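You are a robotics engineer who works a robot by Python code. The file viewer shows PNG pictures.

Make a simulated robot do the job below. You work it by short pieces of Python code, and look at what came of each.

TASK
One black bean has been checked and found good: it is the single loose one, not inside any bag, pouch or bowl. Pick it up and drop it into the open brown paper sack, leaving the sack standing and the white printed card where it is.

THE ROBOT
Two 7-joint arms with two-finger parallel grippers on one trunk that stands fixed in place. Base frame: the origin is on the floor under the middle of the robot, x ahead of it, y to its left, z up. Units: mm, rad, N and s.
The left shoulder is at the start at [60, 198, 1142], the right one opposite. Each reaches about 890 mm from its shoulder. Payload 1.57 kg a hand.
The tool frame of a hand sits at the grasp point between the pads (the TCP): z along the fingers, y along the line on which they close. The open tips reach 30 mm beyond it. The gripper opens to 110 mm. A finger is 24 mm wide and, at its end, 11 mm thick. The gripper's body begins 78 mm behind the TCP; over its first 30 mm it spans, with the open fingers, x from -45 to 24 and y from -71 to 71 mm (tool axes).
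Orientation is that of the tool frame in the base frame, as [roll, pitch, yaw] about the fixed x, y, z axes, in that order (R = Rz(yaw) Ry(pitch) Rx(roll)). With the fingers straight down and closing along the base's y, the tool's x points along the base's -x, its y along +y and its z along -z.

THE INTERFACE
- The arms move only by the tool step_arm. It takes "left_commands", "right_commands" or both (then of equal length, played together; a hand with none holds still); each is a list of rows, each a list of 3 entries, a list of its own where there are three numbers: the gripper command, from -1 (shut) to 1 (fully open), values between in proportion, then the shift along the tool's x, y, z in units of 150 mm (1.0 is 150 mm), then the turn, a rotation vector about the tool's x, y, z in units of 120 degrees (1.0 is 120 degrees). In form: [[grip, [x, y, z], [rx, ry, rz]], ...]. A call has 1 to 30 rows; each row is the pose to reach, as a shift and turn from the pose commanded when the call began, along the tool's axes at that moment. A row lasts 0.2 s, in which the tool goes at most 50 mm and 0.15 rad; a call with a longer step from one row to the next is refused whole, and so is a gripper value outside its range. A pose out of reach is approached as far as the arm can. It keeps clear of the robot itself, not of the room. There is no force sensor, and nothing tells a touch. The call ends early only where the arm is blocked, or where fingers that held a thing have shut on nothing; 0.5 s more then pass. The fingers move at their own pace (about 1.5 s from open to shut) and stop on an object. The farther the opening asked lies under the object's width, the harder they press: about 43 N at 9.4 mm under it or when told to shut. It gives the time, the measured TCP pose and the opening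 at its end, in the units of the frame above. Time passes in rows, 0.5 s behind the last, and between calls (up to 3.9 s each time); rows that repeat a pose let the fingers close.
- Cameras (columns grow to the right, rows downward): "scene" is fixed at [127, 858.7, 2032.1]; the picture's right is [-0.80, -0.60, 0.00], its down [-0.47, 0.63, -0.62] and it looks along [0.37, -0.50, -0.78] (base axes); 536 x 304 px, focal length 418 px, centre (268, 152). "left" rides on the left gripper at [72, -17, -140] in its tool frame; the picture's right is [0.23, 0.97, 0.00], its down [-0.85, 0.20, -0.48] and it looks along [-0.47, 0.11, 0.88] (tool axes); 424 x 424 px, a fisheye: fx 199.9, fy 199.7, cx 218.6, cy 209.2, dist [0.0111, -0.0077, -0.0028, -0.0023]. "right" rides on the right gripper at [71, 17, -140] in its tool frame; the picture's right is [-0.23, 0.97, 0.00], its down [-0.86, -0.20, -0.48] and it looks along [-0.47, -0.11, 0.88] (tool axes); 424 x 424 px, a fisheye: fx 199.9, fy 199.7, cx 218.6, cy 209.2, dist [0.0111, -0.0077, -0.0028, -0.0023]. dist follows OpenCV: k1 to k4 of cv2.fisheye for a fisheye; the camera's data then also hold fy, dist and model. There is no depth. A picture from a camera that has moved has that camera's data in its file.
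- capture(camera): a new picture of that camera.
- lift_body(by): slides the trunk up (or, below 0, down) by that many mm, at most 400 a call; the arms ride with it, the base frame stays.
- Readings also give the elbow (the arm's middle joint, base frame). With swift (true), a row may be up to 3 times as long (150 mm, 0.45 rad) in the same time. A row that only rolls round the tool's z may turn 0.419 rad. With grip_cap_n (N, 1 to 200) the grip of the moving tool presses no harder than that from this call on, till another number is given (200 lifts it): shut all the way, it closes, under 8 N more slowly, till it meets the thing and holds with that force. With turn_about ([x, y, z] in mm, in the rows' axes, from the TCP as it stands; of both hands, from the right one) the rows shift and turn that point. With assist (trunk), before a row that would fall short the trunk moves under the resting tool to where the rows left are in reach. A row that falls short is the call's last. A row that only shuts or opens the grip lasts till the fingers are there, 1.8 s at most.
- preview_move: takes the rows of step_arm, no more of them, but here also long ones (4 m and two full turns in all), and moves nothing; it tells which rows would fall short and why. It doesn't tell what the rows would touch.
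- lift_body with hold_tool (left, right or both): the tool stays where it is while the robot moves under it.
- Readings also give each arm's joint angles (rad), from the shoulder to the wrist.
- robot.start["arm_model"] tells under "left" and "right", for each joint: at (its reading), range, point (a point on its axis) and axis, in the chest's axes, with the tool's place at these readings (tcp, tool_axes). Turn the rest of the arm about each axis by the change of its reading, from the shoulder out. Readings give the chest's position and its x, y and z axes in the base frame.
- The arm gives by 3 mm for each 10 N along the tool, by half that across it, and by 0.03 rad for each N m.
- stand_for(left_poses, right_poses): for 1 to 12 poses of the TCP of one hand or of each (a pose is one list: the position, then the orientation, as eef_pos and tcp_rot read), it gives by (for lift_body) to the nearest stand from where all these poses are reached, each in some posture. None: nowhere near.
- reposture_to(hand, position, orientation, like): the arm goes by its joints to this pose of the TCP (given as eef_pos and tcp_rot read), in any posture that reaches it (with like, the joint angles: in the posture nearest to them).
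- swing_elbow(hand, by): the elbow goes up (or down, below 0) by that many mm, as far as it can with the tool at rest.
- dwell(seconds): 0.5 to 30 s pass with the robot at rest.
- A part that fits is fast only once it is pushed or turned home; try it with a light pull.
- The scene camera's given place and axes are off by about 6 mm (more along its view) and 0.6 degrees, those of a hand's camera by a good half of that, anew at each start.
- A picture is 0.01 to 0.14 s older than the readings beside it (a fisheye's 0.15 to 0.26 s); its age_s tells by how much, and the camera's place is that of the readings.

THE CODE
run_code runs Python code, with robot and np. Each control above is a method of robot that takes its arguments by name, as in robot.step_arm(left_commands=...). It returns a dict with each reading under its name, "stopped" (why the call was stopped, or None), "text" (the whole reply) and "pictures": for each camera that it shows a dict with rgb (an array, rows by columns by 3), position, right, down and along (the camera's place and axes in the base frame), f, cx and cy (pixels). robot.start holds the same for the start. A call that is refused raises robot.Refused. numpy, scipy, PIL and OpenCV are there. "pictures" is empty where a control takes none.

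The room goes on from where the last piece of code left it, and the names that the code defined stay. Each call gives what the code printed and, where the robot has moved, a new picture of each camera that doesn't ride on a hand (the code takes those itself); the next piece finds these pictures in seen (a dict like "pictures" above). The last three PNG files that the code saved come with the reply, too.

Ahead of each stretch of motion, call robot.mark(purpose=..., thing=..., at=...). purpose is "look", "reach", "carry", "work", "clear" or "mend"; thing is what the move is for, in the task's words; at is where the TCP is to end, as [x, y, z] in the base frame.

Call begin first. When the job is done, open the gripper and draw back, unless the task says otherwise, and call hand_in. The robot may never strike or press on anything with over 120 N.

Request:
begin()

```text
The code runs in /workdir/runs/start0.
time_s: 0.0
left_eef_pos: [285.8, 362.7, 1179.2]
left_tcp_rot: [3.142, -0.003, 3.141]
left_grip_width: 110.1
left_joint angles: [1.061, -0.562, 0.503, 2.054, -0.028, 1.389, -0.597]
left_elbow: [6.1, 174.0, 1447.7]
right_eef_pos: [388.5, 45.8, 1178.0]
right_tcp_rot: [3.137, -0.001, -3.141]
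right_grip_width: 109.8
right_joint angles: [-1.169, 0.38, -0.492, 1.627, -0.091, 1.401, 0.714]
right_elbow: [131.4, -173.6, 1442.3]
trunk travel left (down, up): [-590.0, 0.0]
chest position: [0.3, 1.1, 1141.4]
chest axes: [[1.0, 0.0004, -0.0007], [-0.0004, 1.0, -0.0007], [0.0007, 0.0007, 1.0]]
at 0 s; pictures: scene
```

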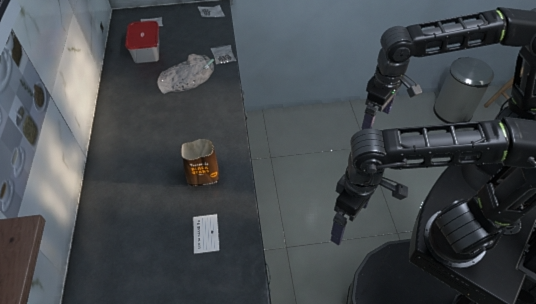

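```python
from PIL import Image
import cv2
print(robot.start.keys())
print(robot.start['text'])
print(robot.start['arm_model'])
p=robot.start['pictures']['scene']
print({k:v for k,v in p.items() if k!='rgb'})
Image.fromarray(p['rgb']).resize((1608,912),Image.LANCZOS).save('s.png')
for h in ['left','right']:
    r=robot.capture(camera=h)
    q=r['pictures'][h]
    print({k:v for k,v in q.items() if k!='rgb'})
    Image.fromarray(q['rgb']).resize((848,848),Image.LANCZOS).save(h+'.png')
```

```text
dict_keys(['stopped', 'text', 'time_s', 'left_eef_pos', 'left_tcp_rot', 'left_grip_width', 'left_joint angles', 'left_elbow', 'right_eef_pos', 'right_tcp_rot', 'right_grip_width', 'right_joint angles', 'right_elbow', 'trunk travel left (down, up)', 'chest position', 'chest axes', 'pictures', 'arm_model'])
time_s: 0.0
left_eef_pos: [285.8, 362.7, 1179.2]
left_tcp_rot: [3.142, -0.003, 3.141]
left_grip_width: 110.1
left_joint angles: [1.061, -0.562, 0.503, 2.054, -0.028, 1.389, -0.597]
left_elbow: [6.1, 174.0, 1447.7]
right_eef_pos: [388.5, 45.8, 1178.0]
right_tcp_rot: [3.137, -0.001, -3.141]
right_grip_width: 109.8
right_joint angles: [-1.169, 0.38, -0.492, 1.627, -0.091, 1.401, 0.714]
right_elbow: [131.4, -173.6, 1442.3]
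trunk travel left (down, up): [-590.0, 0.0]
chest position: [0.3, 1.1, 1141.4]
chest axes: [[1.0, 0.0004, -0.0007], [-0.0004, 1.0, -0.0007], [0.0007, 0.0007, 1.0]]
{'left': {'at': [1.06046, -0.56269, 0.50283, 2.05443, -0.02827, 1.39015, -0.5962], 'range': [[-2.25147, 2.25147], [-1.46608, 2.05949], [-2.56563, 2.56563], [0.03491, 2.56563], [-2.86234, 2.86234], [-1.41372, 1.41372], [-3.00197, 3.00197]], 'point': [[59.3, 142.8, -150.2], [59.2, 197.7, 0.4], [35.0, 184.0, 88.6], [7.0, 171.8, 305.0], [99.0, 235.5, 321.3], [284.4, 361.4, 280.6], [284.4, 361.5, 210.6]], 'axis': [[-0.0007, 0.3423, 0.9396], [-0.8725, 0.4589, -0.1678], [0.2612, 0.1478, -0.9539], [-0.5656, 0.8243, -0.0271], [-0.814, -0.5526, 0.1789], [-0.5616, 0.8274, 0.0006], [-0.0003, -0.001, 1.0]], 'slides': [False, False, False, False, False, False, False], 'tcp': [284.5, 361.7, 37.6], 'tool_axes': [[-1.0, -0.0002, -0.0003], [-0.0002, 1.0, 0.001], [0.0003, 0.001, -1.0]]}, 'right': {'at': [-1.17024, 0.38031, -0.49201, 1.62734, -0.09006, 1.4015, 0.71367], 'range': [[-2.25147, 2.25147], [-1.46608, 2.05949], [-2.56563, 2.56563], [0.03491, 2.56563], [-2.86234, 2.86234], [-1.41372, 1.41372], [-3.00197, 3.00197]], 'point': [[59.3, -144.1, -150.4], [59.2, -199.2, 0.1], [72.5, -199.0, 91.6], [130.8, -175.2, 300.9], [217.3, -104.6, 318.5], [387.0, 42.6, 280.5], [387.0, 42.8, 210.5]], 'axis': [[0.0007, 0.3435, -0.9392], [-0.9209, 0.3662, 0.1333], [0.1441, 0.0021, 0.9896], [-0.6406, 0.7624, 0.0917], [0.7449, 0.646, -0.1668], [-0.6548, 0.7558, 0.003], [-0.0007, 0.0034, -1.0]], 'slides': [False, False, False, False, False, False, False], 'tcp': [386.9, 43.4, 37.5], 'tool_axes': [[-1.0, -0.0002, 0.0007], [-0.0002, 1.0, 0.0033], [-0.0007, 0.0034, -1.0]]}}
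{'position': array([ 127. ,  858.7, 2032.1]), 'right': array([-0.8011, -0.5985,  0.    ]), 'down': array([-0.4676,  0.6259, -0.6241]), 'along': array([ 0.3736, -0.5   , -0.7813]), 'f': 417.6, 'cx': 268.0, 'cy': 152.0, 'age_s': 0.043}
{'position': array([ 215.2,  347.6, 1318.4]), 'right': array([-2.275e-01,  9.738e-01,  4.000e-04]), 'down': array([0.8549, 0.1995, 0.4788]), 'along': array([ 0.4662,  0.1093, -0.8779]), 'f': 199.9, 'cx': 218.6, 'cy': 209.2, 'fy': 199.7, 'dist': array([ 0.0111, -0.0077, -0.0028, -0.0023]), 'model': 'fisheye', 'age_s': 0.202}
{'position': array([ 317.5,   62.5, 1318. ]), 'right': array([0.2272, 0.9739, 0.0018]), 'down': array([ 0.8549, -0.2003,  0.4786]), 'along': array([ 0.4664, -0.1072, -0.878 ]), 'f': 199.9, 'cx': 218.6, 'cy': 209.2, 'fy': 199.7, 'dist': array([ 0.0111, -0.0077, -0.0028, -0.0023]), 'model': 'fisheye', 'age_s': 0.183}
at 0 s; pictures: s.png, left.png, right.png
```

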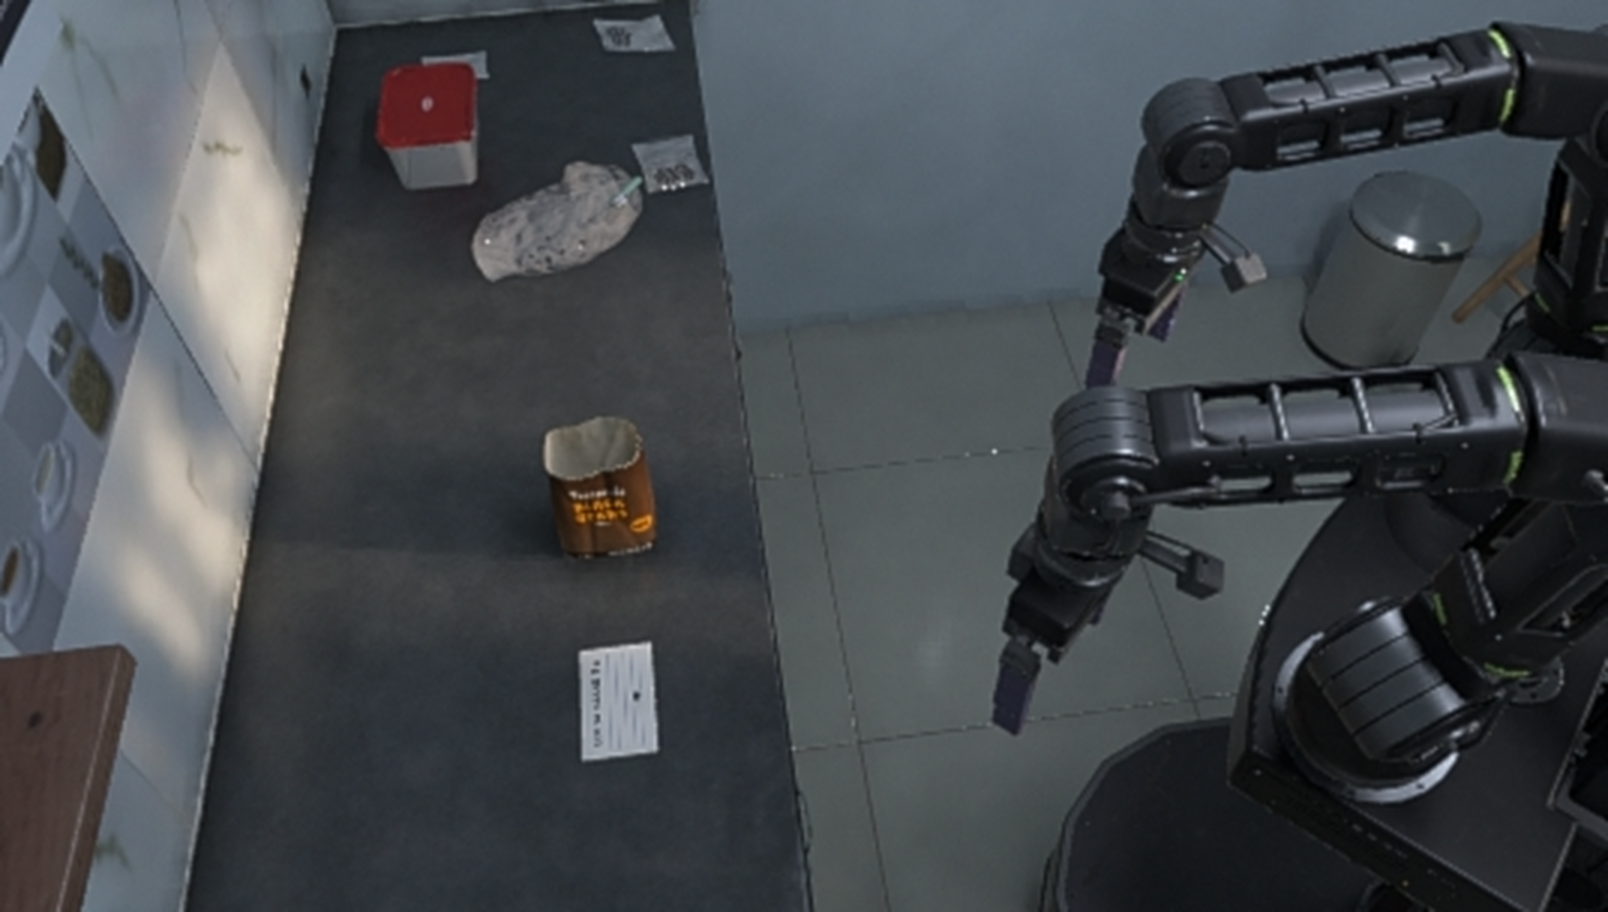

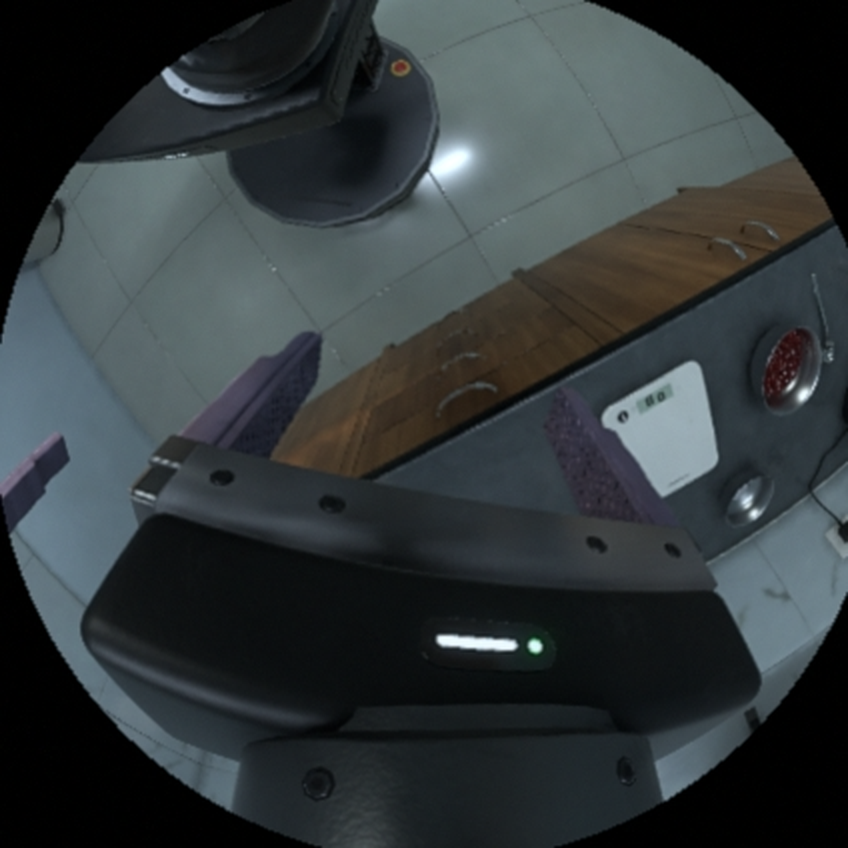

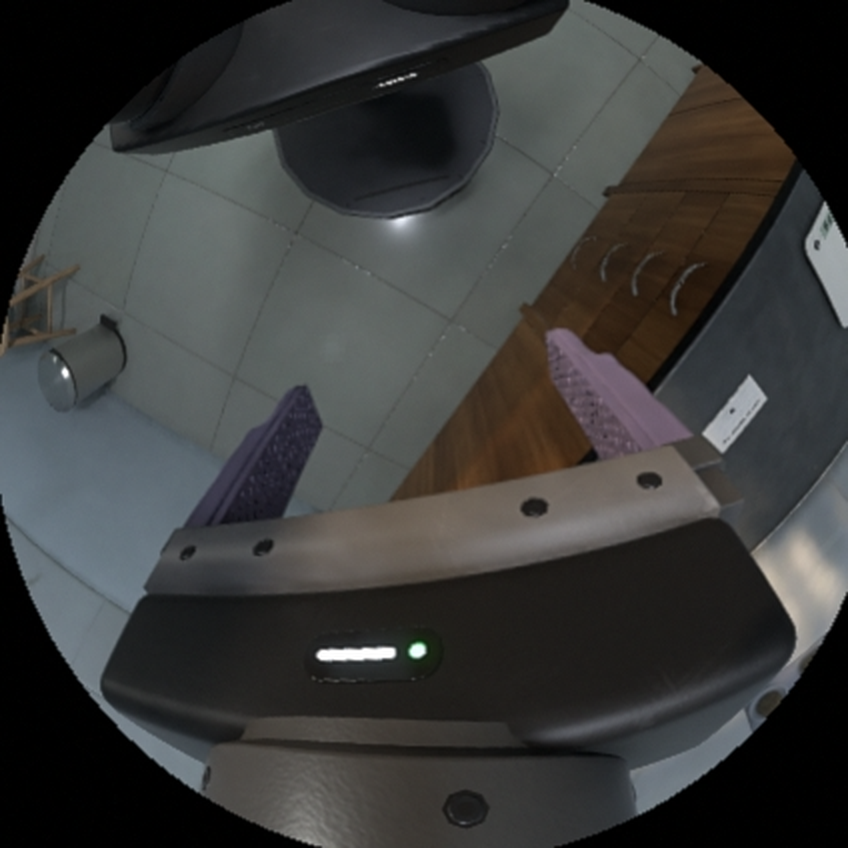

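```python
from scipy.spatial.transform import Rotation as Rot
def ray(p,u,v):
    if p.get('model')=='fisheye':
        K=np.array([[p['f'],0,p['cx']],[0,p['fy'],p['cy']],[0,0,1.]])
        x=(u-p['cx'])/p['f']; y=(v-p['cy'])/p['fy']
        td=np.hypot(x,y); th=td; k=p['dist']
        for _ in range(30):
            th=td/(1+k[0]*th**2+k[1]*th**4+k[2]*th**6+k[3]*th**8)
        s=np.sin(th)/max(td,1e-9)
        d=x*s*p['right']+y*s*p['down']+np.cos(th)*p['along']
    else:
        d=(u-p['cx'])/p['f']*p['right']+(v-p['cy'])/p['f']*p['down']+p['along']
    return np.array(p['position'],float),d/np.linalg.norm(d)
def proj(p,X):
    d=np.array(X,float)-p['position']; x,y,z=d@p['right'],d@p['down'],d@p['along']
    if p.get('model')=='fisheye':
        r=np.hypot(x,y); th=np.arctan2(r,z); k=p['dist']
        td=th*(1+k[0]*th**2+k[1]*th**4+k[2]*th**6+k[3]*th**8)
        return np.array([p['cx']+p['f']*td*x/r,p['cy']+p['fy']*td*y/r])
    return np.array([p['cx']+p['f']*x/z,p['cy']+p['f']*y/z])
def onz(p,u,v,z):
    o,d=ray(p,u,v); return o+d*(z-o[2])/d[2]
def tri(*rs):
    A=np.zeros((3,3));b=np.zeros(3)
    for o,d in rs:
        M=np.eye(3)-np.outer(d,d);A+=M;b+=M@o
    X=np.linalg.solve(A,b)
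    return X,[np.linalg.norm(np.cross(X-o,d)) for o,d in rs]
def crop(p,u0,v0,u1,v1,s,name,gain=1,interp=Image.BICUBIC):
    a=np.clip(p['rgb'][v0:v1,u0:u1].astype(float)*gain,0,255).astype(np.uint8)
    Image.fromarray(a).resize(((u1-u0)*s,(v1-v0)*s),interp).save(name)
def avg(cam,n=6):
    ps=[robot.capture(camera=cam)['pictures'][cam] for _ in range(n)]
    p=dict(ps[-1]); p['rgb']=np.mean([q['rgb'].astype(float) for q in ps],0).round().astype(np.uint8); return p
S0=avg('scene',3);R0=avg('right',3);L0=avg('left',1)
crop(S0,170,130,240,265,8,'a.png')
crop(R0,340,175,400,235,14,'b.png')
print(robot.capture(camera='scene')['text'])
```

```text
taken
at 0 s; pictures: a.png, b.png
```

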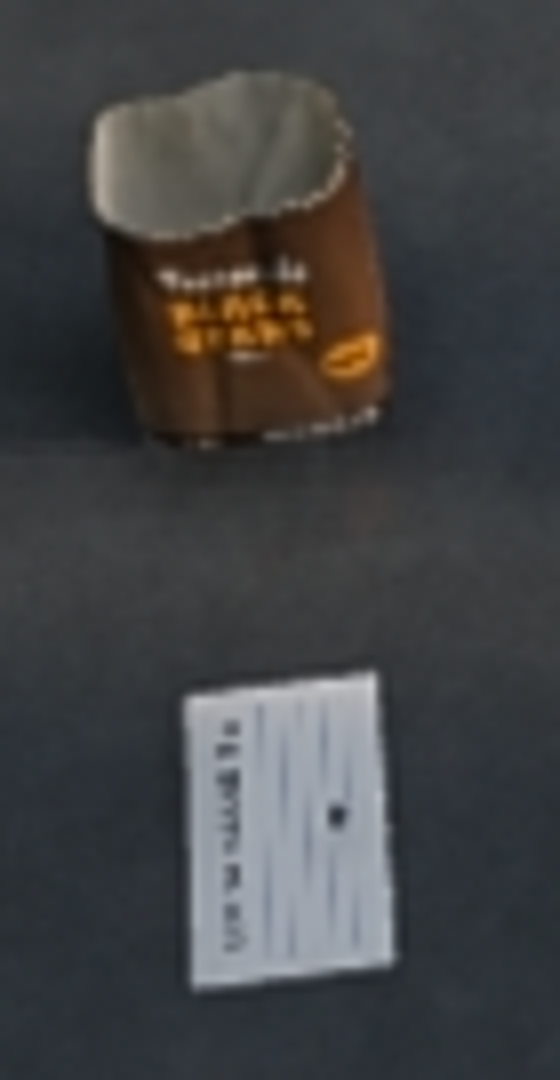

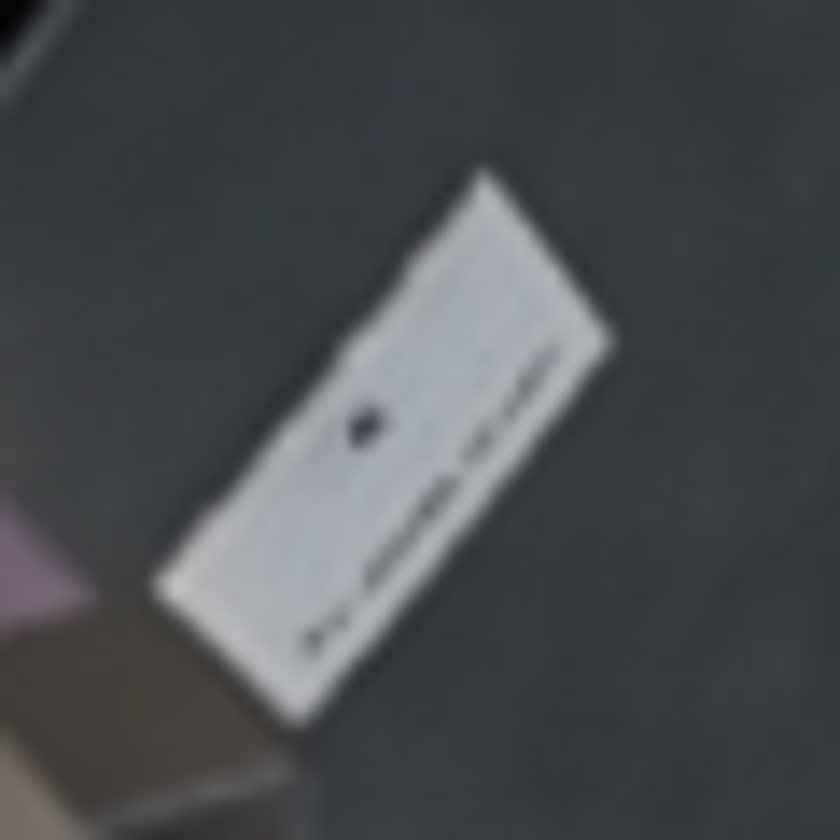

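```python
sc=lambda x,y:(170+x/8-.5,130+y/8-.5)
rc=lambda x,y:(340+x/14-.5,175+y/14-.5)
pairs={'bean':((337,817),(365,427)),'c1':((377,670),(150,585)),'c2':((183,693),(298,730)),'c3':((193,991),(618,341)),'c4':((398,964),(484,165))}
for k,(a,b) in pairs.items():
    print(k,*tri(ray(S0,*sc(*a)),ray(R0,*rc(*b))))
for z in (840,860,880,900):
    print(z,'base',onz(S0,*sc(150,448),z).round(),onz(S0,*sc(390,425),z).round())
    print('edge',onz(S0,270,303,z).round(),onz(S0,232,5,z).round(),'wall',onz(S0,62,303,z).round(),onz(S0,112,10,z).round())
for z in (980,1000,1020,1040):
    print(z,[onz(S0,*sc(*a),z).round()[:2] for a in [(100,215),(345,180),(330,85),(98,115)]])
```

```text
bean [647.13150252 464.43683913 855.63174842] [np.float64(6.6891225581779015), np.float64(6.689122558177939)]
c1 [676.9440057  405.18836938 854.92258313] [np.float64(5.316007880176922), np.float64(5.316007880176709)]
c2 [732.51941453 459.71165645 854.88025962] [np.float64(5.359470334679715), np.float64(5.359470334679459)]
c3 [643.69448604 551.31995472 853.04849191] [np.float64(7.125246818970021), np.float64(7.1252468189701865)]
c4 [588.99049243 496.35455116 851.41998339] [np.float64(6.786943598631751), np.float64(6.786943598631804)]
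840 base [828. 378. 840.] [754. 307. 840.]
edge [365. 531. 840.] [1416. -561.  840.] wall [837. 884. 840.] [1870. -166.  840.]
860 base [817. 386. 860.] [743. 316. 860.]
edge [361. 537. 860.] [1394. -537.  860.] wall [825. 884. 860.] [1840. -149.  860.]
880 base [805. 394. 880.] [733. 325. 880.]
edge [357. 542. 880.] [1373. -513.  880.] wall [813. 883. 880.] [1811. -132.  880.]
900 base [793. 402. 900.] [722. 335. 900.]
edge [353. 548. 900.] [1351. -489.  900.] wall [801. 883. 900.] [1782. -115.  900.]
980 [array([840., 364.]), array([773., 292.]), array([811., 258.]), array([877., 327.])]
1000 [array([826., 374.]), array([761., 303.]), array([798., 270.]), array([863., 337.])]
1020 [array([813., 383.]), array([749., 314.]), array([785., 281.]), array([848., 347.])]
1040 [array([799., 393.]), array([736., 325.]), array([772., 293.]), array([834., 358.])]
at 0 s; pictures: none, as the robot has not moved
```

```python
crop(L0,80,150,350,280,5,'a.png',1.5)
crop(R0,80,150,360,280,5,'b.png',1.5)
crop(S0,320,170,390,255,12,'c.png',1.8)
def toolR(yaw_deg,lean_deg):
    R0_=np.diag([-1.,1,-1])
    return Rot.from_euler('z',yaw_deg,degrees=True).as_matrix()@Rot.from_euler('y',-lean_deg,degrees=True).as_matrix()@R0_
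def eul(R): return Rot.from_matrix(R).as_euler('xyz')
print(toolR(24,10))
for lean in (0,3,5,8,12):
    R=toolR(24,lean)
    P=np.array([647,464,855.])-30*R[:,2]
    print(lean,robot.stand_for(left_poses=[list(P)+list(eul(R))])['text'])
for lean in (20,25,30,40):
    R=toolR(12,lean)
    P=np.array([805,325,1020.])-30*R[:,2]
    print(lean,robot.stand_for(left_poses=[list(P)+list(eul(R))])['text'])
st=robot.start
Rl=Rot.from_euler('xyz',st['left_tcp_rot']).as_matrix(); Pl=np.array(st['left_eef_pos'])
for y in (-55,55):
    for x in (-12,0,12):
        print(x,y,(proj(L0,Pl+Rl@[x,y,30])+.5-[80,150])*5)
for z in (1400,1600,1800): print(onz(S0,43,216,z))
```

```text
[[-0.89966665 -0.40673664  0.1586355 ]
 [-0.4005574   0.91354546  0.07062908]
 [-0.17364818  0.         -0.98480775]]
0 by: None
3 by: None
5 by: None
8 by: 0.0
12 by: 0.0
20 by: None
25 by: None
30 by: None
40 by: 0.0
-12 -55 [390.2642772  200.88073252]
0 -55 [396.62200818 142.5315524 ]
12 -55 [404.03838385  81.34648143]
-12 55 [943.9463021  316.11452704]
0 55 [964.47573957 263.79132305]
12 55 [985.45984328 208.8925669 ]
[ 655.75001247  799.87661492 1400.        ]
[ 488.45053059  818.48866526 1600.        ]
[ 321.15104872  837.10071559 1800.        ]
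at 0 s; pictures: scene, a.png, b.png, c.png
```

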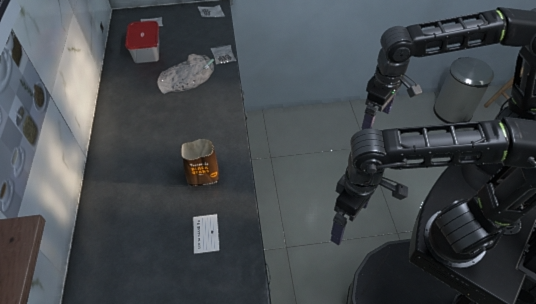

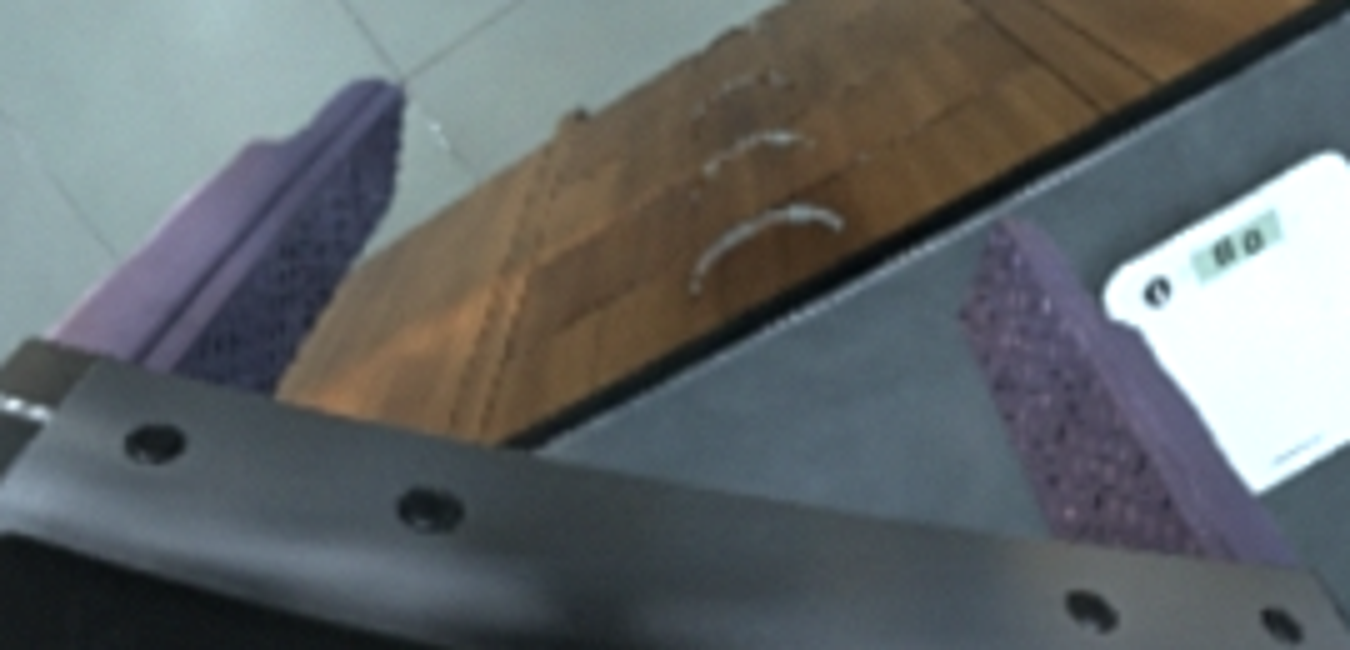

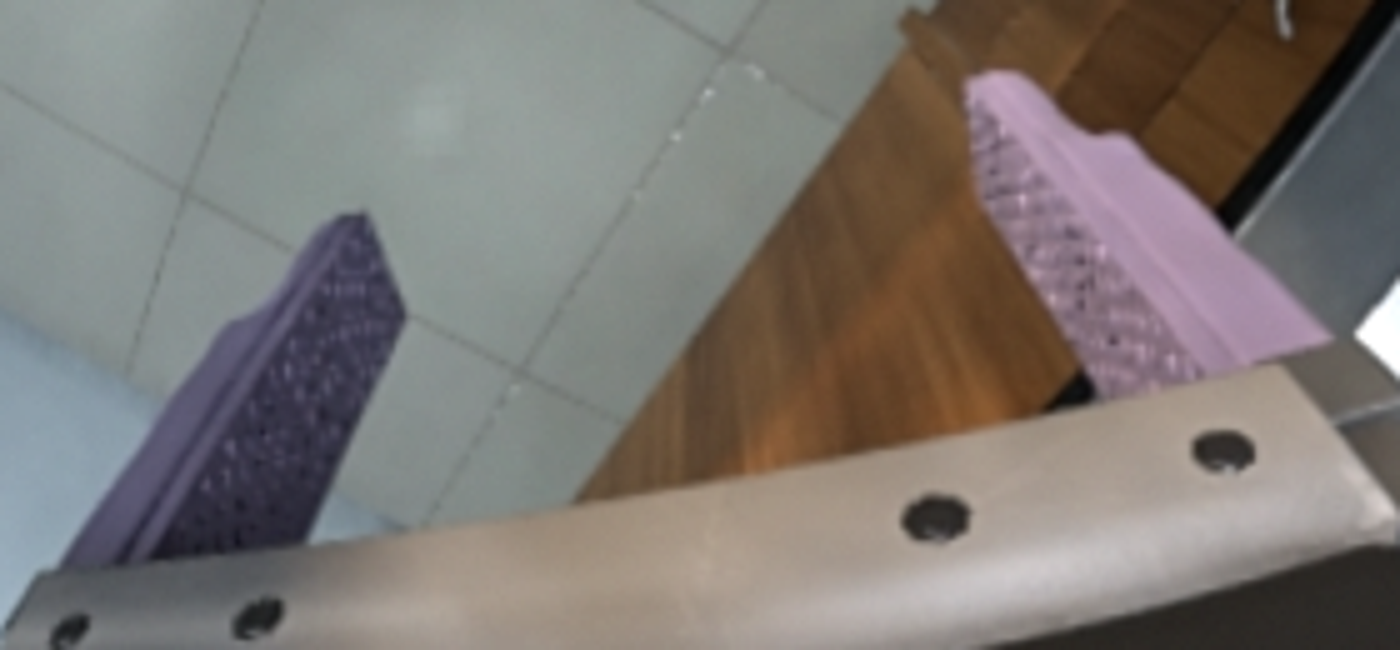

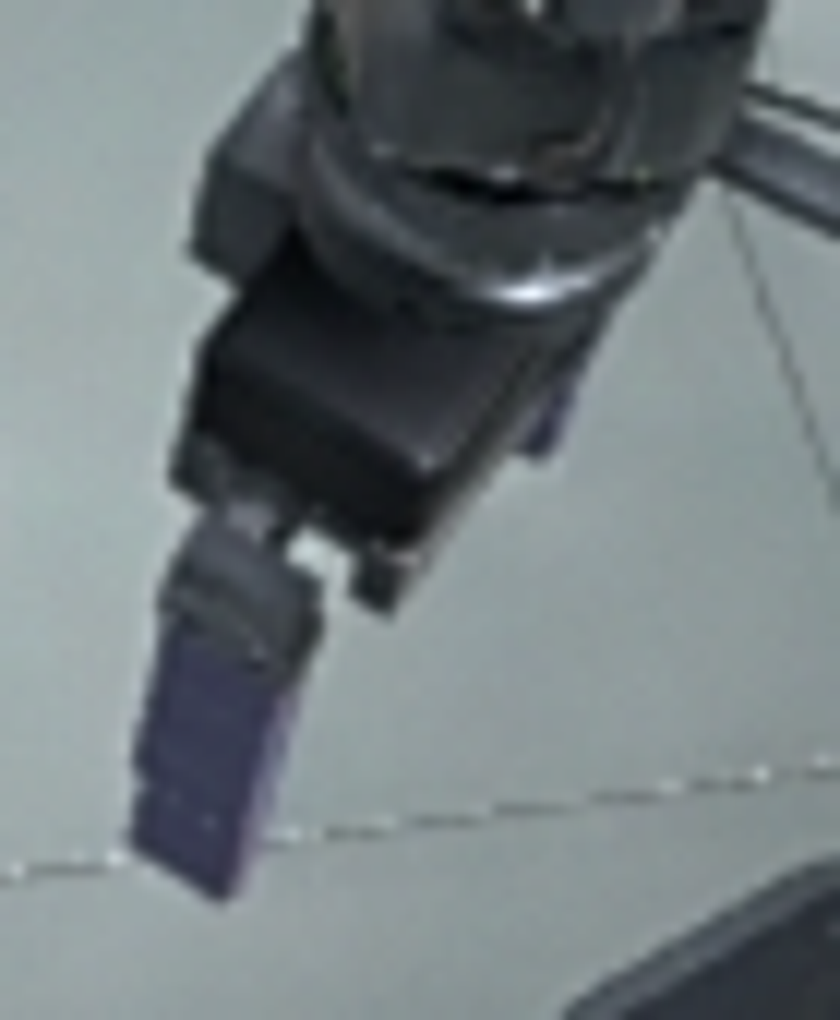

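```python
from scipy.spatial.transform import Slerp
from scipy.interpolate import CubicSpline, PchipInterpolator
last=robot.start
def pose(r=None):
    r=r or last
    return np.array(r['left_eef_pos'],float),Rot.from_euler('xyz',r['left_tcp_rot']).as_matrix()
def g(w): return float(np.clip(w/55-1,-1,1))
def rows_for(Ps,Rs,ws,base=None):
    P0,R0_=base or pose()
    return [[g(w),[float(v) for v in R0_.T@(P-P0)/150],[float(v) for v in Rot.from_matrix(R0_.T@R).as_rotvec()/np.radians(120)]] for P,R,w in zip(Ps,Rs,ws)]
def ease(n):
    t=np.arange(1,n+1)/n; return t*t*(3-2*t)
def line(P1,R1,w0,w1,n,ctrl=None):
    P0,R0_=pose(); s=ease(n)
    sl=Slerp([0,1],Rot.from_matrix([R0_,R1]))
    pts=[P0]+[np.array(c,float) for c in (ctrl or [])]+[np.array(P1,float)]
    def bez(t):
        q=list(pts)
        while len(q)>1: q=[a*(1-t)+b*t for a,b in zip(q,q[1:])]
        return q[0]
    return rows_for([bez(t) for t in s],sl(s).as_matrix(),w0+(w1-w0)*np.arange(1,n+1)/n)
# camera in tool frame
camT={k:Rl.T@(L0[k]-(Pl if k=='position' else 0)) for k in ('position','right','down','along')}
def fake(P,R):
    p=dict(L0)
    for k in camT: p[k]=R@camT[k]+(P if k=='position' else 0)
    return p
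bean=np.array([647,464,856.])
rim=[[819,378,1010],[755,308,1010],[791,275,1010],[855,342,1010]]
for P,y,l in [((620,450,1030),24,12),((620,450,1030),35,12),((625,452,1000),30,12),((610,445,1060),30,15)]:
    p=fake(np.array(P,float),toolR(y,l))
    print(P,y,l,proj(p,bean).round(),[proj(p,x).round() for x in rim])
rows=line((620,450,1030),toolR(30,12),110,30,14,ctrl=[(540,425,1150)])
print(robot.preview_move(left_commands=rows)['text'])
```

```text
(620, 450, 1030) 24 12 [220. 150.] [array([ 98., 254.]), array([ 61., 205.]), array([ 43., 209.]), array([ 76., 253.])]
(620, 450, 1030) 35 12 [216. 150.] [array([ 78., 237.]), array([ 48., 180.]), array([ 28., 182.]), array([ 55., 232.])]
(625, 452, 1000) 30 12 [218. 155.] [array([ 77., 260.]), array([ 38., 205.]), array([ 20., 206.]), array([ 55., 255.])]
(610, 445, 1060) 30 15 [218. 143.] [array([ 98., 230.]), array([ 69., 182.]), array([ 49., 185.]), array([ 77., 228.])]
every row is in reach
at 0 s; pictures: scene
```

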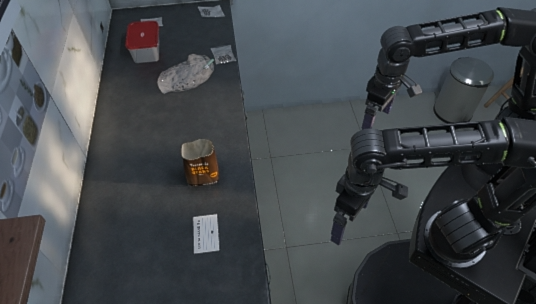

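```python
P1=np.array([617,449,1030.]);R1=toolR(32,13)
robot.mark(purpose='reach',thing='the loose black bean',at=[647,464,885])
last=robot.step_arm(left_commands=line(P1,R1,110,24,14,ctrl=[(560,430,1150)]))
print(last['text'])
r1=last
L1=avg('left',4)
Image.fromarray(L1['rgb']).resize((1272,1272),Image.BICUBIC).save('a.png')
u,v=proj(L1,bean).round().astype(int);print(u,v)
crop(L1,u-50,v-50,u+50,v+50,10,'b.png')
```

```text
time_s: 3.2
left_eef_pos: [619.2, 449.5, 1029.3]
left_tcp_rot: [-3.14, 0.225, -2.58]
left_grip_width: 24.1
left_joint angles: [0.724, 0.684, 0.695, 1.204, -0.906, 1.189, 0.59]
left_elbow: [238.1, 392.5, 1306.1]
right_eef_pos: [388.9, 46.3, 1177.8]
right_tcp_rot: [3.137, -0.003, -3.141]
right_grip_width: 109.8
right_joint angles: [-1.171, 0.379, -0.492, 1.628, -0.091, 1.403, 0.716]
right_elbow: [130.7, -175.8, 1442.9]
left joints allow a turn about the tool's z of: [3.665, -2.618]
trunk travel left (down, up): [-590.0, 0.0]
chest position: [2.7, 1.0, 1142.9]
chest axes: [[1.0, 0.0, -0.0017], [0.0, 1.0, -0.0012], [0.0017, 0.0012, 1.0]]
218 150
at 3 s; pictures: scene, a.png, b.png
```

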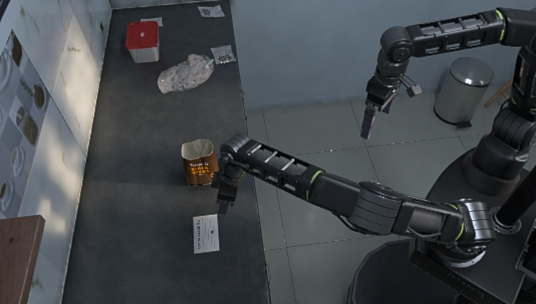

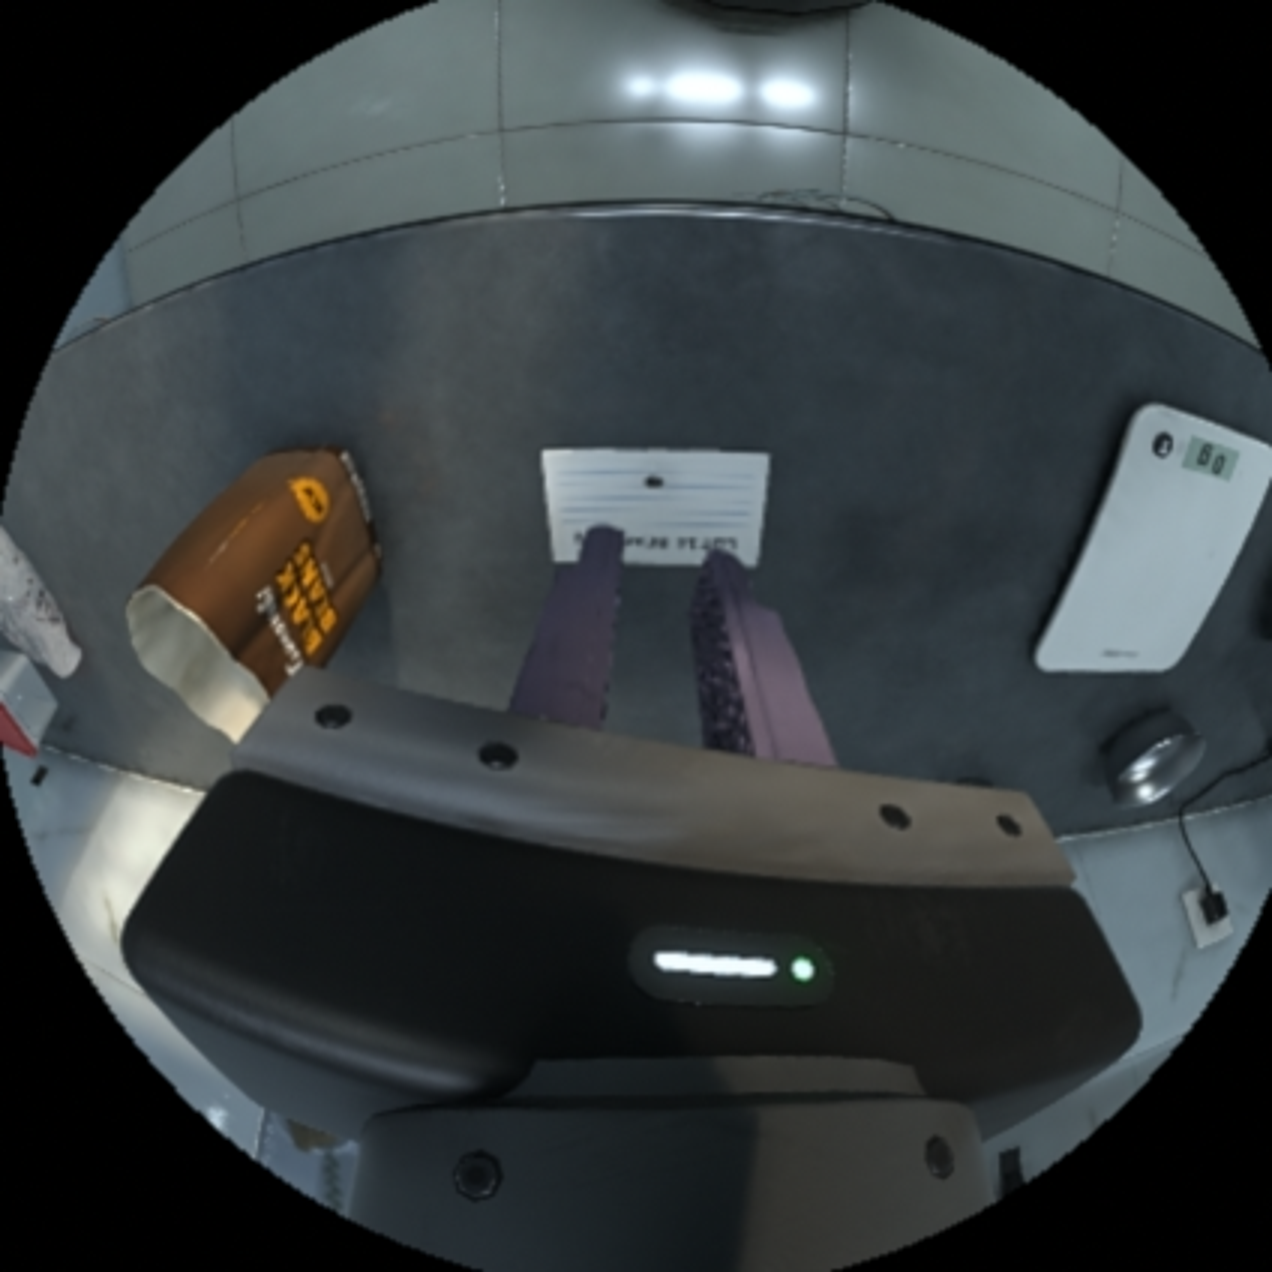

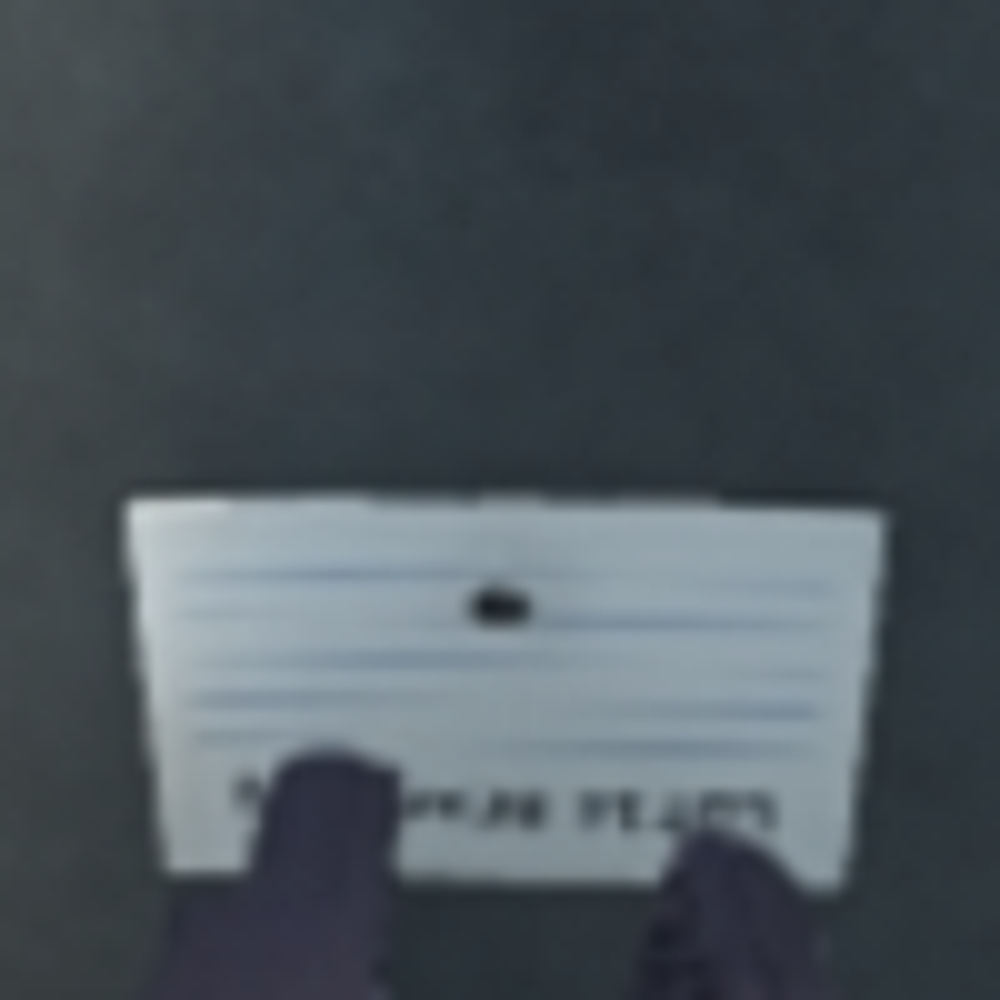

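```python
lc=lambda x,y:(168+x/10-.5,100+y/10-.5)
l1={'bean':lc(500,607),'c1':lc(122,498),'c2':lc(166,875),'c3':lc(845,892),'c4':lc(888,511)}
for k,(a,b) in pairs.items():
    print(k,'S+L',*tri(ray(S0,*sc(*a)),ray(L1,*l1[k])))
    print(k,'R+L',*tri(ray(R0,*rc(*b)),ray(L1,*l1[k])))
for z in (835,840,845,850,855):
    c=[onz(L1,*l1[k],z) for k in ('c1','c2','c3','c4')]
    print(z,[round(np.linalg.norm(c[i]-c[(i+1)%4]),1) for i in range(4)],onz(L1,*l1['bean'],z+3))
P,R=pose()
for y in (-12,12):
    print((proj(L1,P+R@[12,y,30])+.5-[168,100])*10)
crop(L1,30,135,140,255,9,'a.png',1.4)
crop(L1,180,165,270,255,12,'b.png',1.7)
```

```text
bean S+L [644.84862657 470.74785855 869.87056171] [np.float64(10.13296610648103), np.float64(10.13296610648103)]
bean R+L [669.93321634 483.54138409 835.15824305] [np.float64(0.15145303971829216), np.float64(0.15145303971811563)]
c1 S+L [667.31918613 416.43023783 883.65564125] [np.float64(8.481965934195713), np.float64(8.481965934195662)]
c1 R+L [702.51133791 423.04748729 831.55822593] [np.float64(0.5335948087195439), np.float64(0.5335948087193533)]
c2 S+L [722.45495457 466.94604164 876.55172012] [np.float64(6.182744596308959), np.float64(6.182744596309077)]
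c2 R+L [760.13586082 480.13801421 832.13487483] [np.float64(0.03175970829718385), np.float64(0.0317597082974075)]
c3 S+L [644.44118039 554.5613553  859.24577592] [np.float64(10.137371653042127), np.float64(10.137371653041914)]
c3 R+L [664.46031653 571.39557112 835.86336141] [np.float64(0.12241913685920312), np.float64(0.1224191368591462)]
c4 S+L [591.68064969 501.73841971 857.54221283] [np.float64(11.74158547287772), np.float64(11.741585472877897)]
c4 R+L [608.9062299  516.98513649 830.94885496] [np.float64(0.11722150724713974), np.float64(0.11722150724697668)]
835 [np.float64(80.4), np.float64(131.7), np.float64(80.2), np.float64(131.7)] [668.64552784 482.69592205 838.        ]
840 [np.float64(79.1), np.float64(129.6), np.float64(78.9), np.float64(129.6)] [666.62488673 481.09033563 843.        ]
845 [np.float64(77.8), np.float64(127.5), np.float64(77.6), np.float64(127.5)] [664.60424563 479.48474922 848.        ]
850 [np.float64(76.6), np.float64(125.4), np.float64(76.3), np.float64(125.4)] [662.58360453 477.8791628  853.        ]
855 [np.float64(75.3), np.float64(123.3), np.float64(75.1), np.float64(123.3)] [660.56296343 476.27357638 858.        ]
[405.84789978 761.91526812]
[665.75573208 818.86006029]
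at 3 s; pictures: a.png, b.png
```

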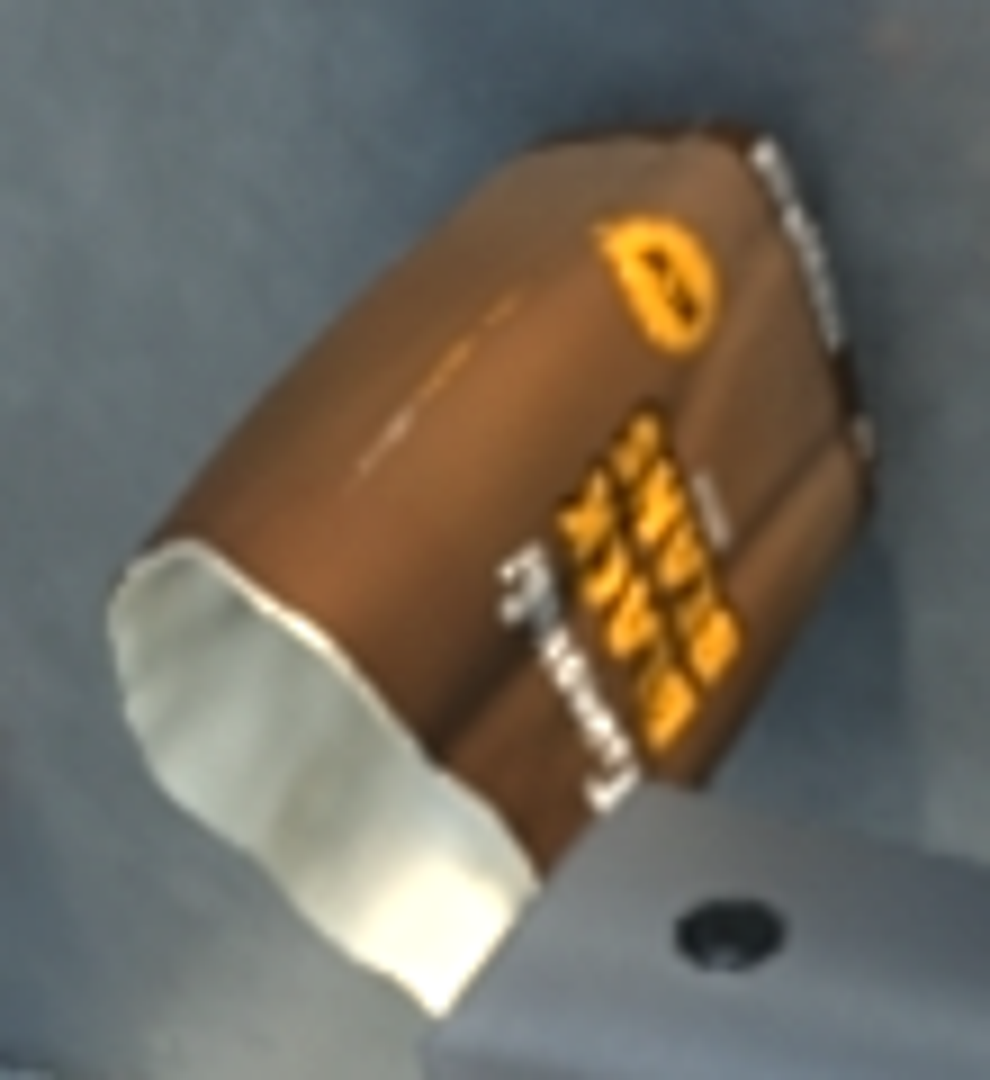

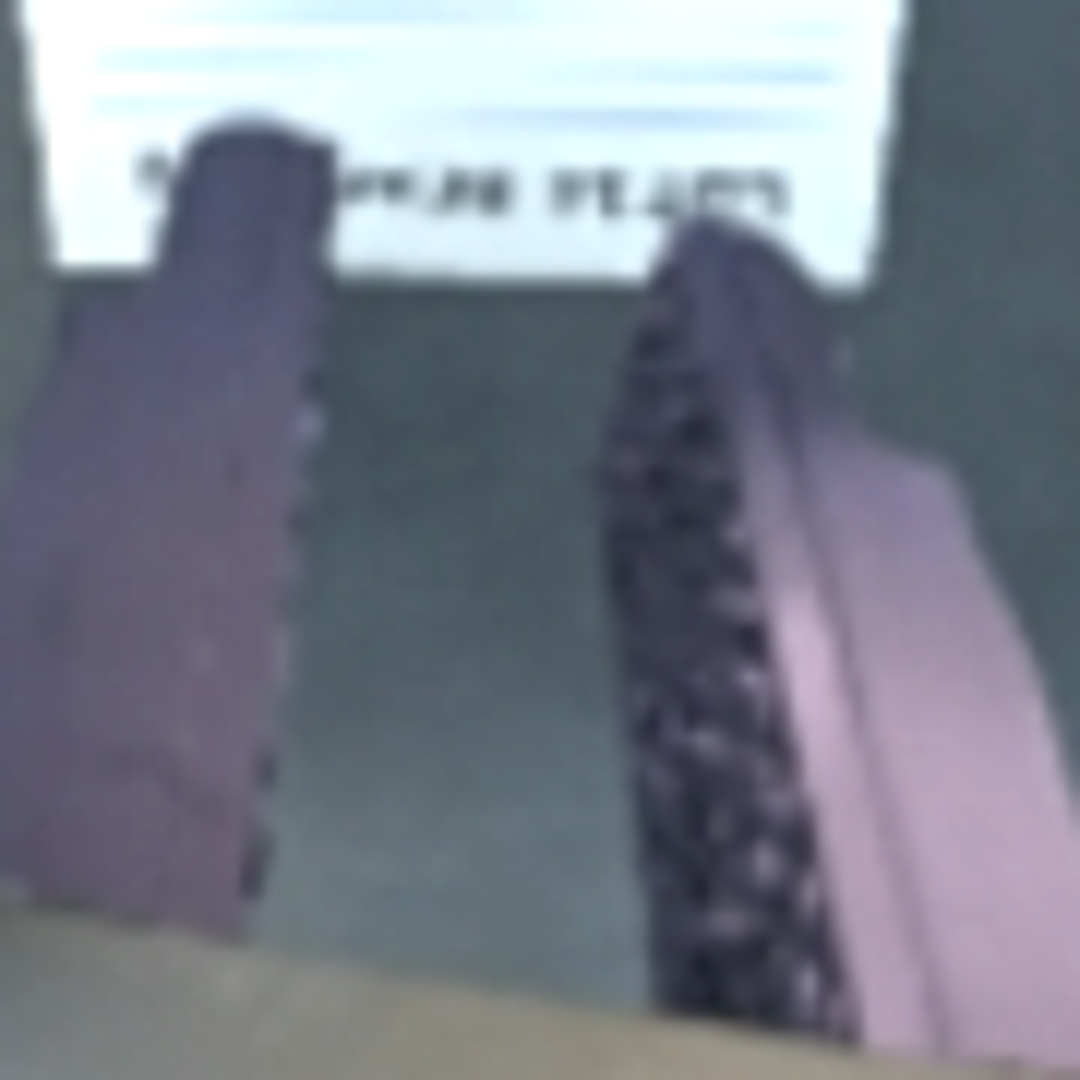

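```python
bean=np.array([669,483,836.])
def grasp_pose(b,zc,R,clear=0.5,d=3.5):
    f=-R[:,0].copy(); f[2]=0; f/=np.linalg.norm(f)
    corner=np.array([b[0],b[1],zc+clear])-d*f
    return corner-R@[12,0,30]
for yaw in (32,43):
    for lean in (10,12,13,14,16):
        R=toolR(yaw,lean);P=grasp_pose(bean,833,R)
        print(yaw,lean,P.round(),robot.preview_move(left_commands=line(P,R,24,24,8))['text'][:250])
```

```text
32 10 [672. 485. 865.] every row is in reach
32 12 [671. 484. 865.] every row is in reach
32 13 [670. 484. 865.] every row is in reach
32 14 [670. 483. 866.] every row is in reach
32 16 [669. 483. 866.] every row is in reach
43 10 [671. 485. 865.] every row is in reach
43 12 [670. 484. 865.] every row is in reach
43 13 [670. 484. 865.] every row is in reach
43 14 [670. 484. 866.] every row is in reach
43 16 [669. 483. 866.] every row is in reach
at 3 s; pictures: scene
```

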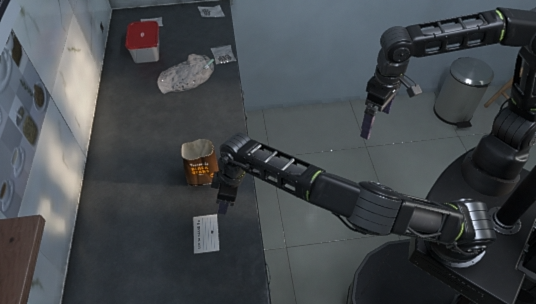

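```python
am=robot.start['arm_model']['left']
pts=np.array(am['point']);axs=np.array(am['axis']);q0=np.array(am['at'])
def fk(q):
    T=np.eye(4);out=[]
    for i in range(7):
        out.append((T@np.r_[pts[i],1])[:3])
        Rm=Rot.from_rotvec(axs[i]/np.linalg.norm(axs[i])*(q[i]-q0[i])).as_matrix()
        M=np.eye(4);M[:3,:3]=Rm;M[:3,3]=pts[i]-Rm@pts[i];T=T@M
    return (T@np.r_[am['tcp'],1])[:3],T[:3,:3]@np.array(am['tool_axes']).T,out
for e in (0.035,0.2,0.4,0.6,0.8):
    q=q0.copy();q[3]=e;o=fk(q)[2];print(e,np.linalg.norm(o[5]-o[1]))
print(fk(last['left_joint angles'])[0]+last['chest position'],last['left_eef_pos'])
sh=np.array([62,198.7,1143])
for yaw in (40,):
    for lean in (6,7,8,9,10,11,12,13,14):
        R=toolR(yaw,lean);P=grasp_pose(bean,833,R)
        print(yaw,lean,np.linalg.norm(P-243*R[:,2]-sh).round(),robot.preview_move(left_commands=line(P,R,24,24,8))['text'][:150])
```

```text
0.035 644.1313934694986
0.2 646.9665057016783
0.4 644.5133499005037
0.6 635.6316507871951
0.8 620.4106316740287
[ 619.37485345  449.14046253 1033.88360166] [619.2, 449.5, 1029.3]
40 6 652.0 left hand would fall short: row 8 (row 8: the arm is stretched; short by 6.0 mm and 0.0 rad; no clear posture reaches the last pose from here; it does
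40 7 647.0 every row is in reach
40 8 643.0 every row is in reach
40 9 638.0 every row is in reach
40 10 634.0 every row is in reach
40 11 629.0 every row is in reach
40 12 625.0 every row is in reach
40 13 620.0 every row is in reach
40 14 616.0 every row is in reach
at 3 s; pictures: scene
```

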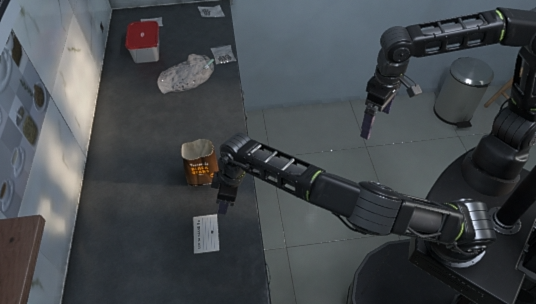

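```python
R2=toolR(42,10.5);P2=grasp_pose(bean,833,R2)+[-3,-2,30]
last=robot.step_arm(left_commands=line(P2,R2,24,24,7))
print(P2,eul(R2));print(last['text'])
r2=last
L2=avg('left',6)
Image.fromarray(L2['rgb']).resize((1272,1272),Image.BICUBIC).save('a.png')
print(proj(L2,bean))
crop(L2,150,130,290,250,9,'b.png')
R2c=avg('right',4)
crop(R2c,330,165,410,245,12,'c.png',1.3)
```

```text
[668.10458104 482.89497328 895.18447353] [ 3.14159265  0.18325957 -2.40855437]
time_s: 5.2
left_eef_pos: [666.9, 482.1, 895.7]
left_tcp_rot: [-3.138, 0.188, -2.409]
left_grip_width: 24.1
left_joint angles: [0.614, 1.103, 0.588, 0.757, -0.993, 1.166, 0.63]
left_elbow: [309.4, 377.0, 1195.0]
right_eef_pos: [388.7, 46.3, 1177.8]
right_tcp_rot: [3.137, -0.003, -3.141]
right_grip_width: 109.8
right_joint angles: [-1.173, 0.377, -0.492, 1.628, -0.091, 1.403, 0.716]
right_elbow: [133.1, -173.0, 1441.5]
left joints allow a turn about the tool's z of: [3.665, -2.443]
trunk travel left (down, up): [-590.0, 0.0]
chest position: [2.9, 1.0, 1142.9]
chest axes: [[1.0, 0.0, -0.0018], [0.0, 1.0, -0.0012], [0.0018, 0.0012, 1.0]]
[219.27227711 171.47900049]
at 5 s; pictures: scene, a.png, b.png, c.png
```

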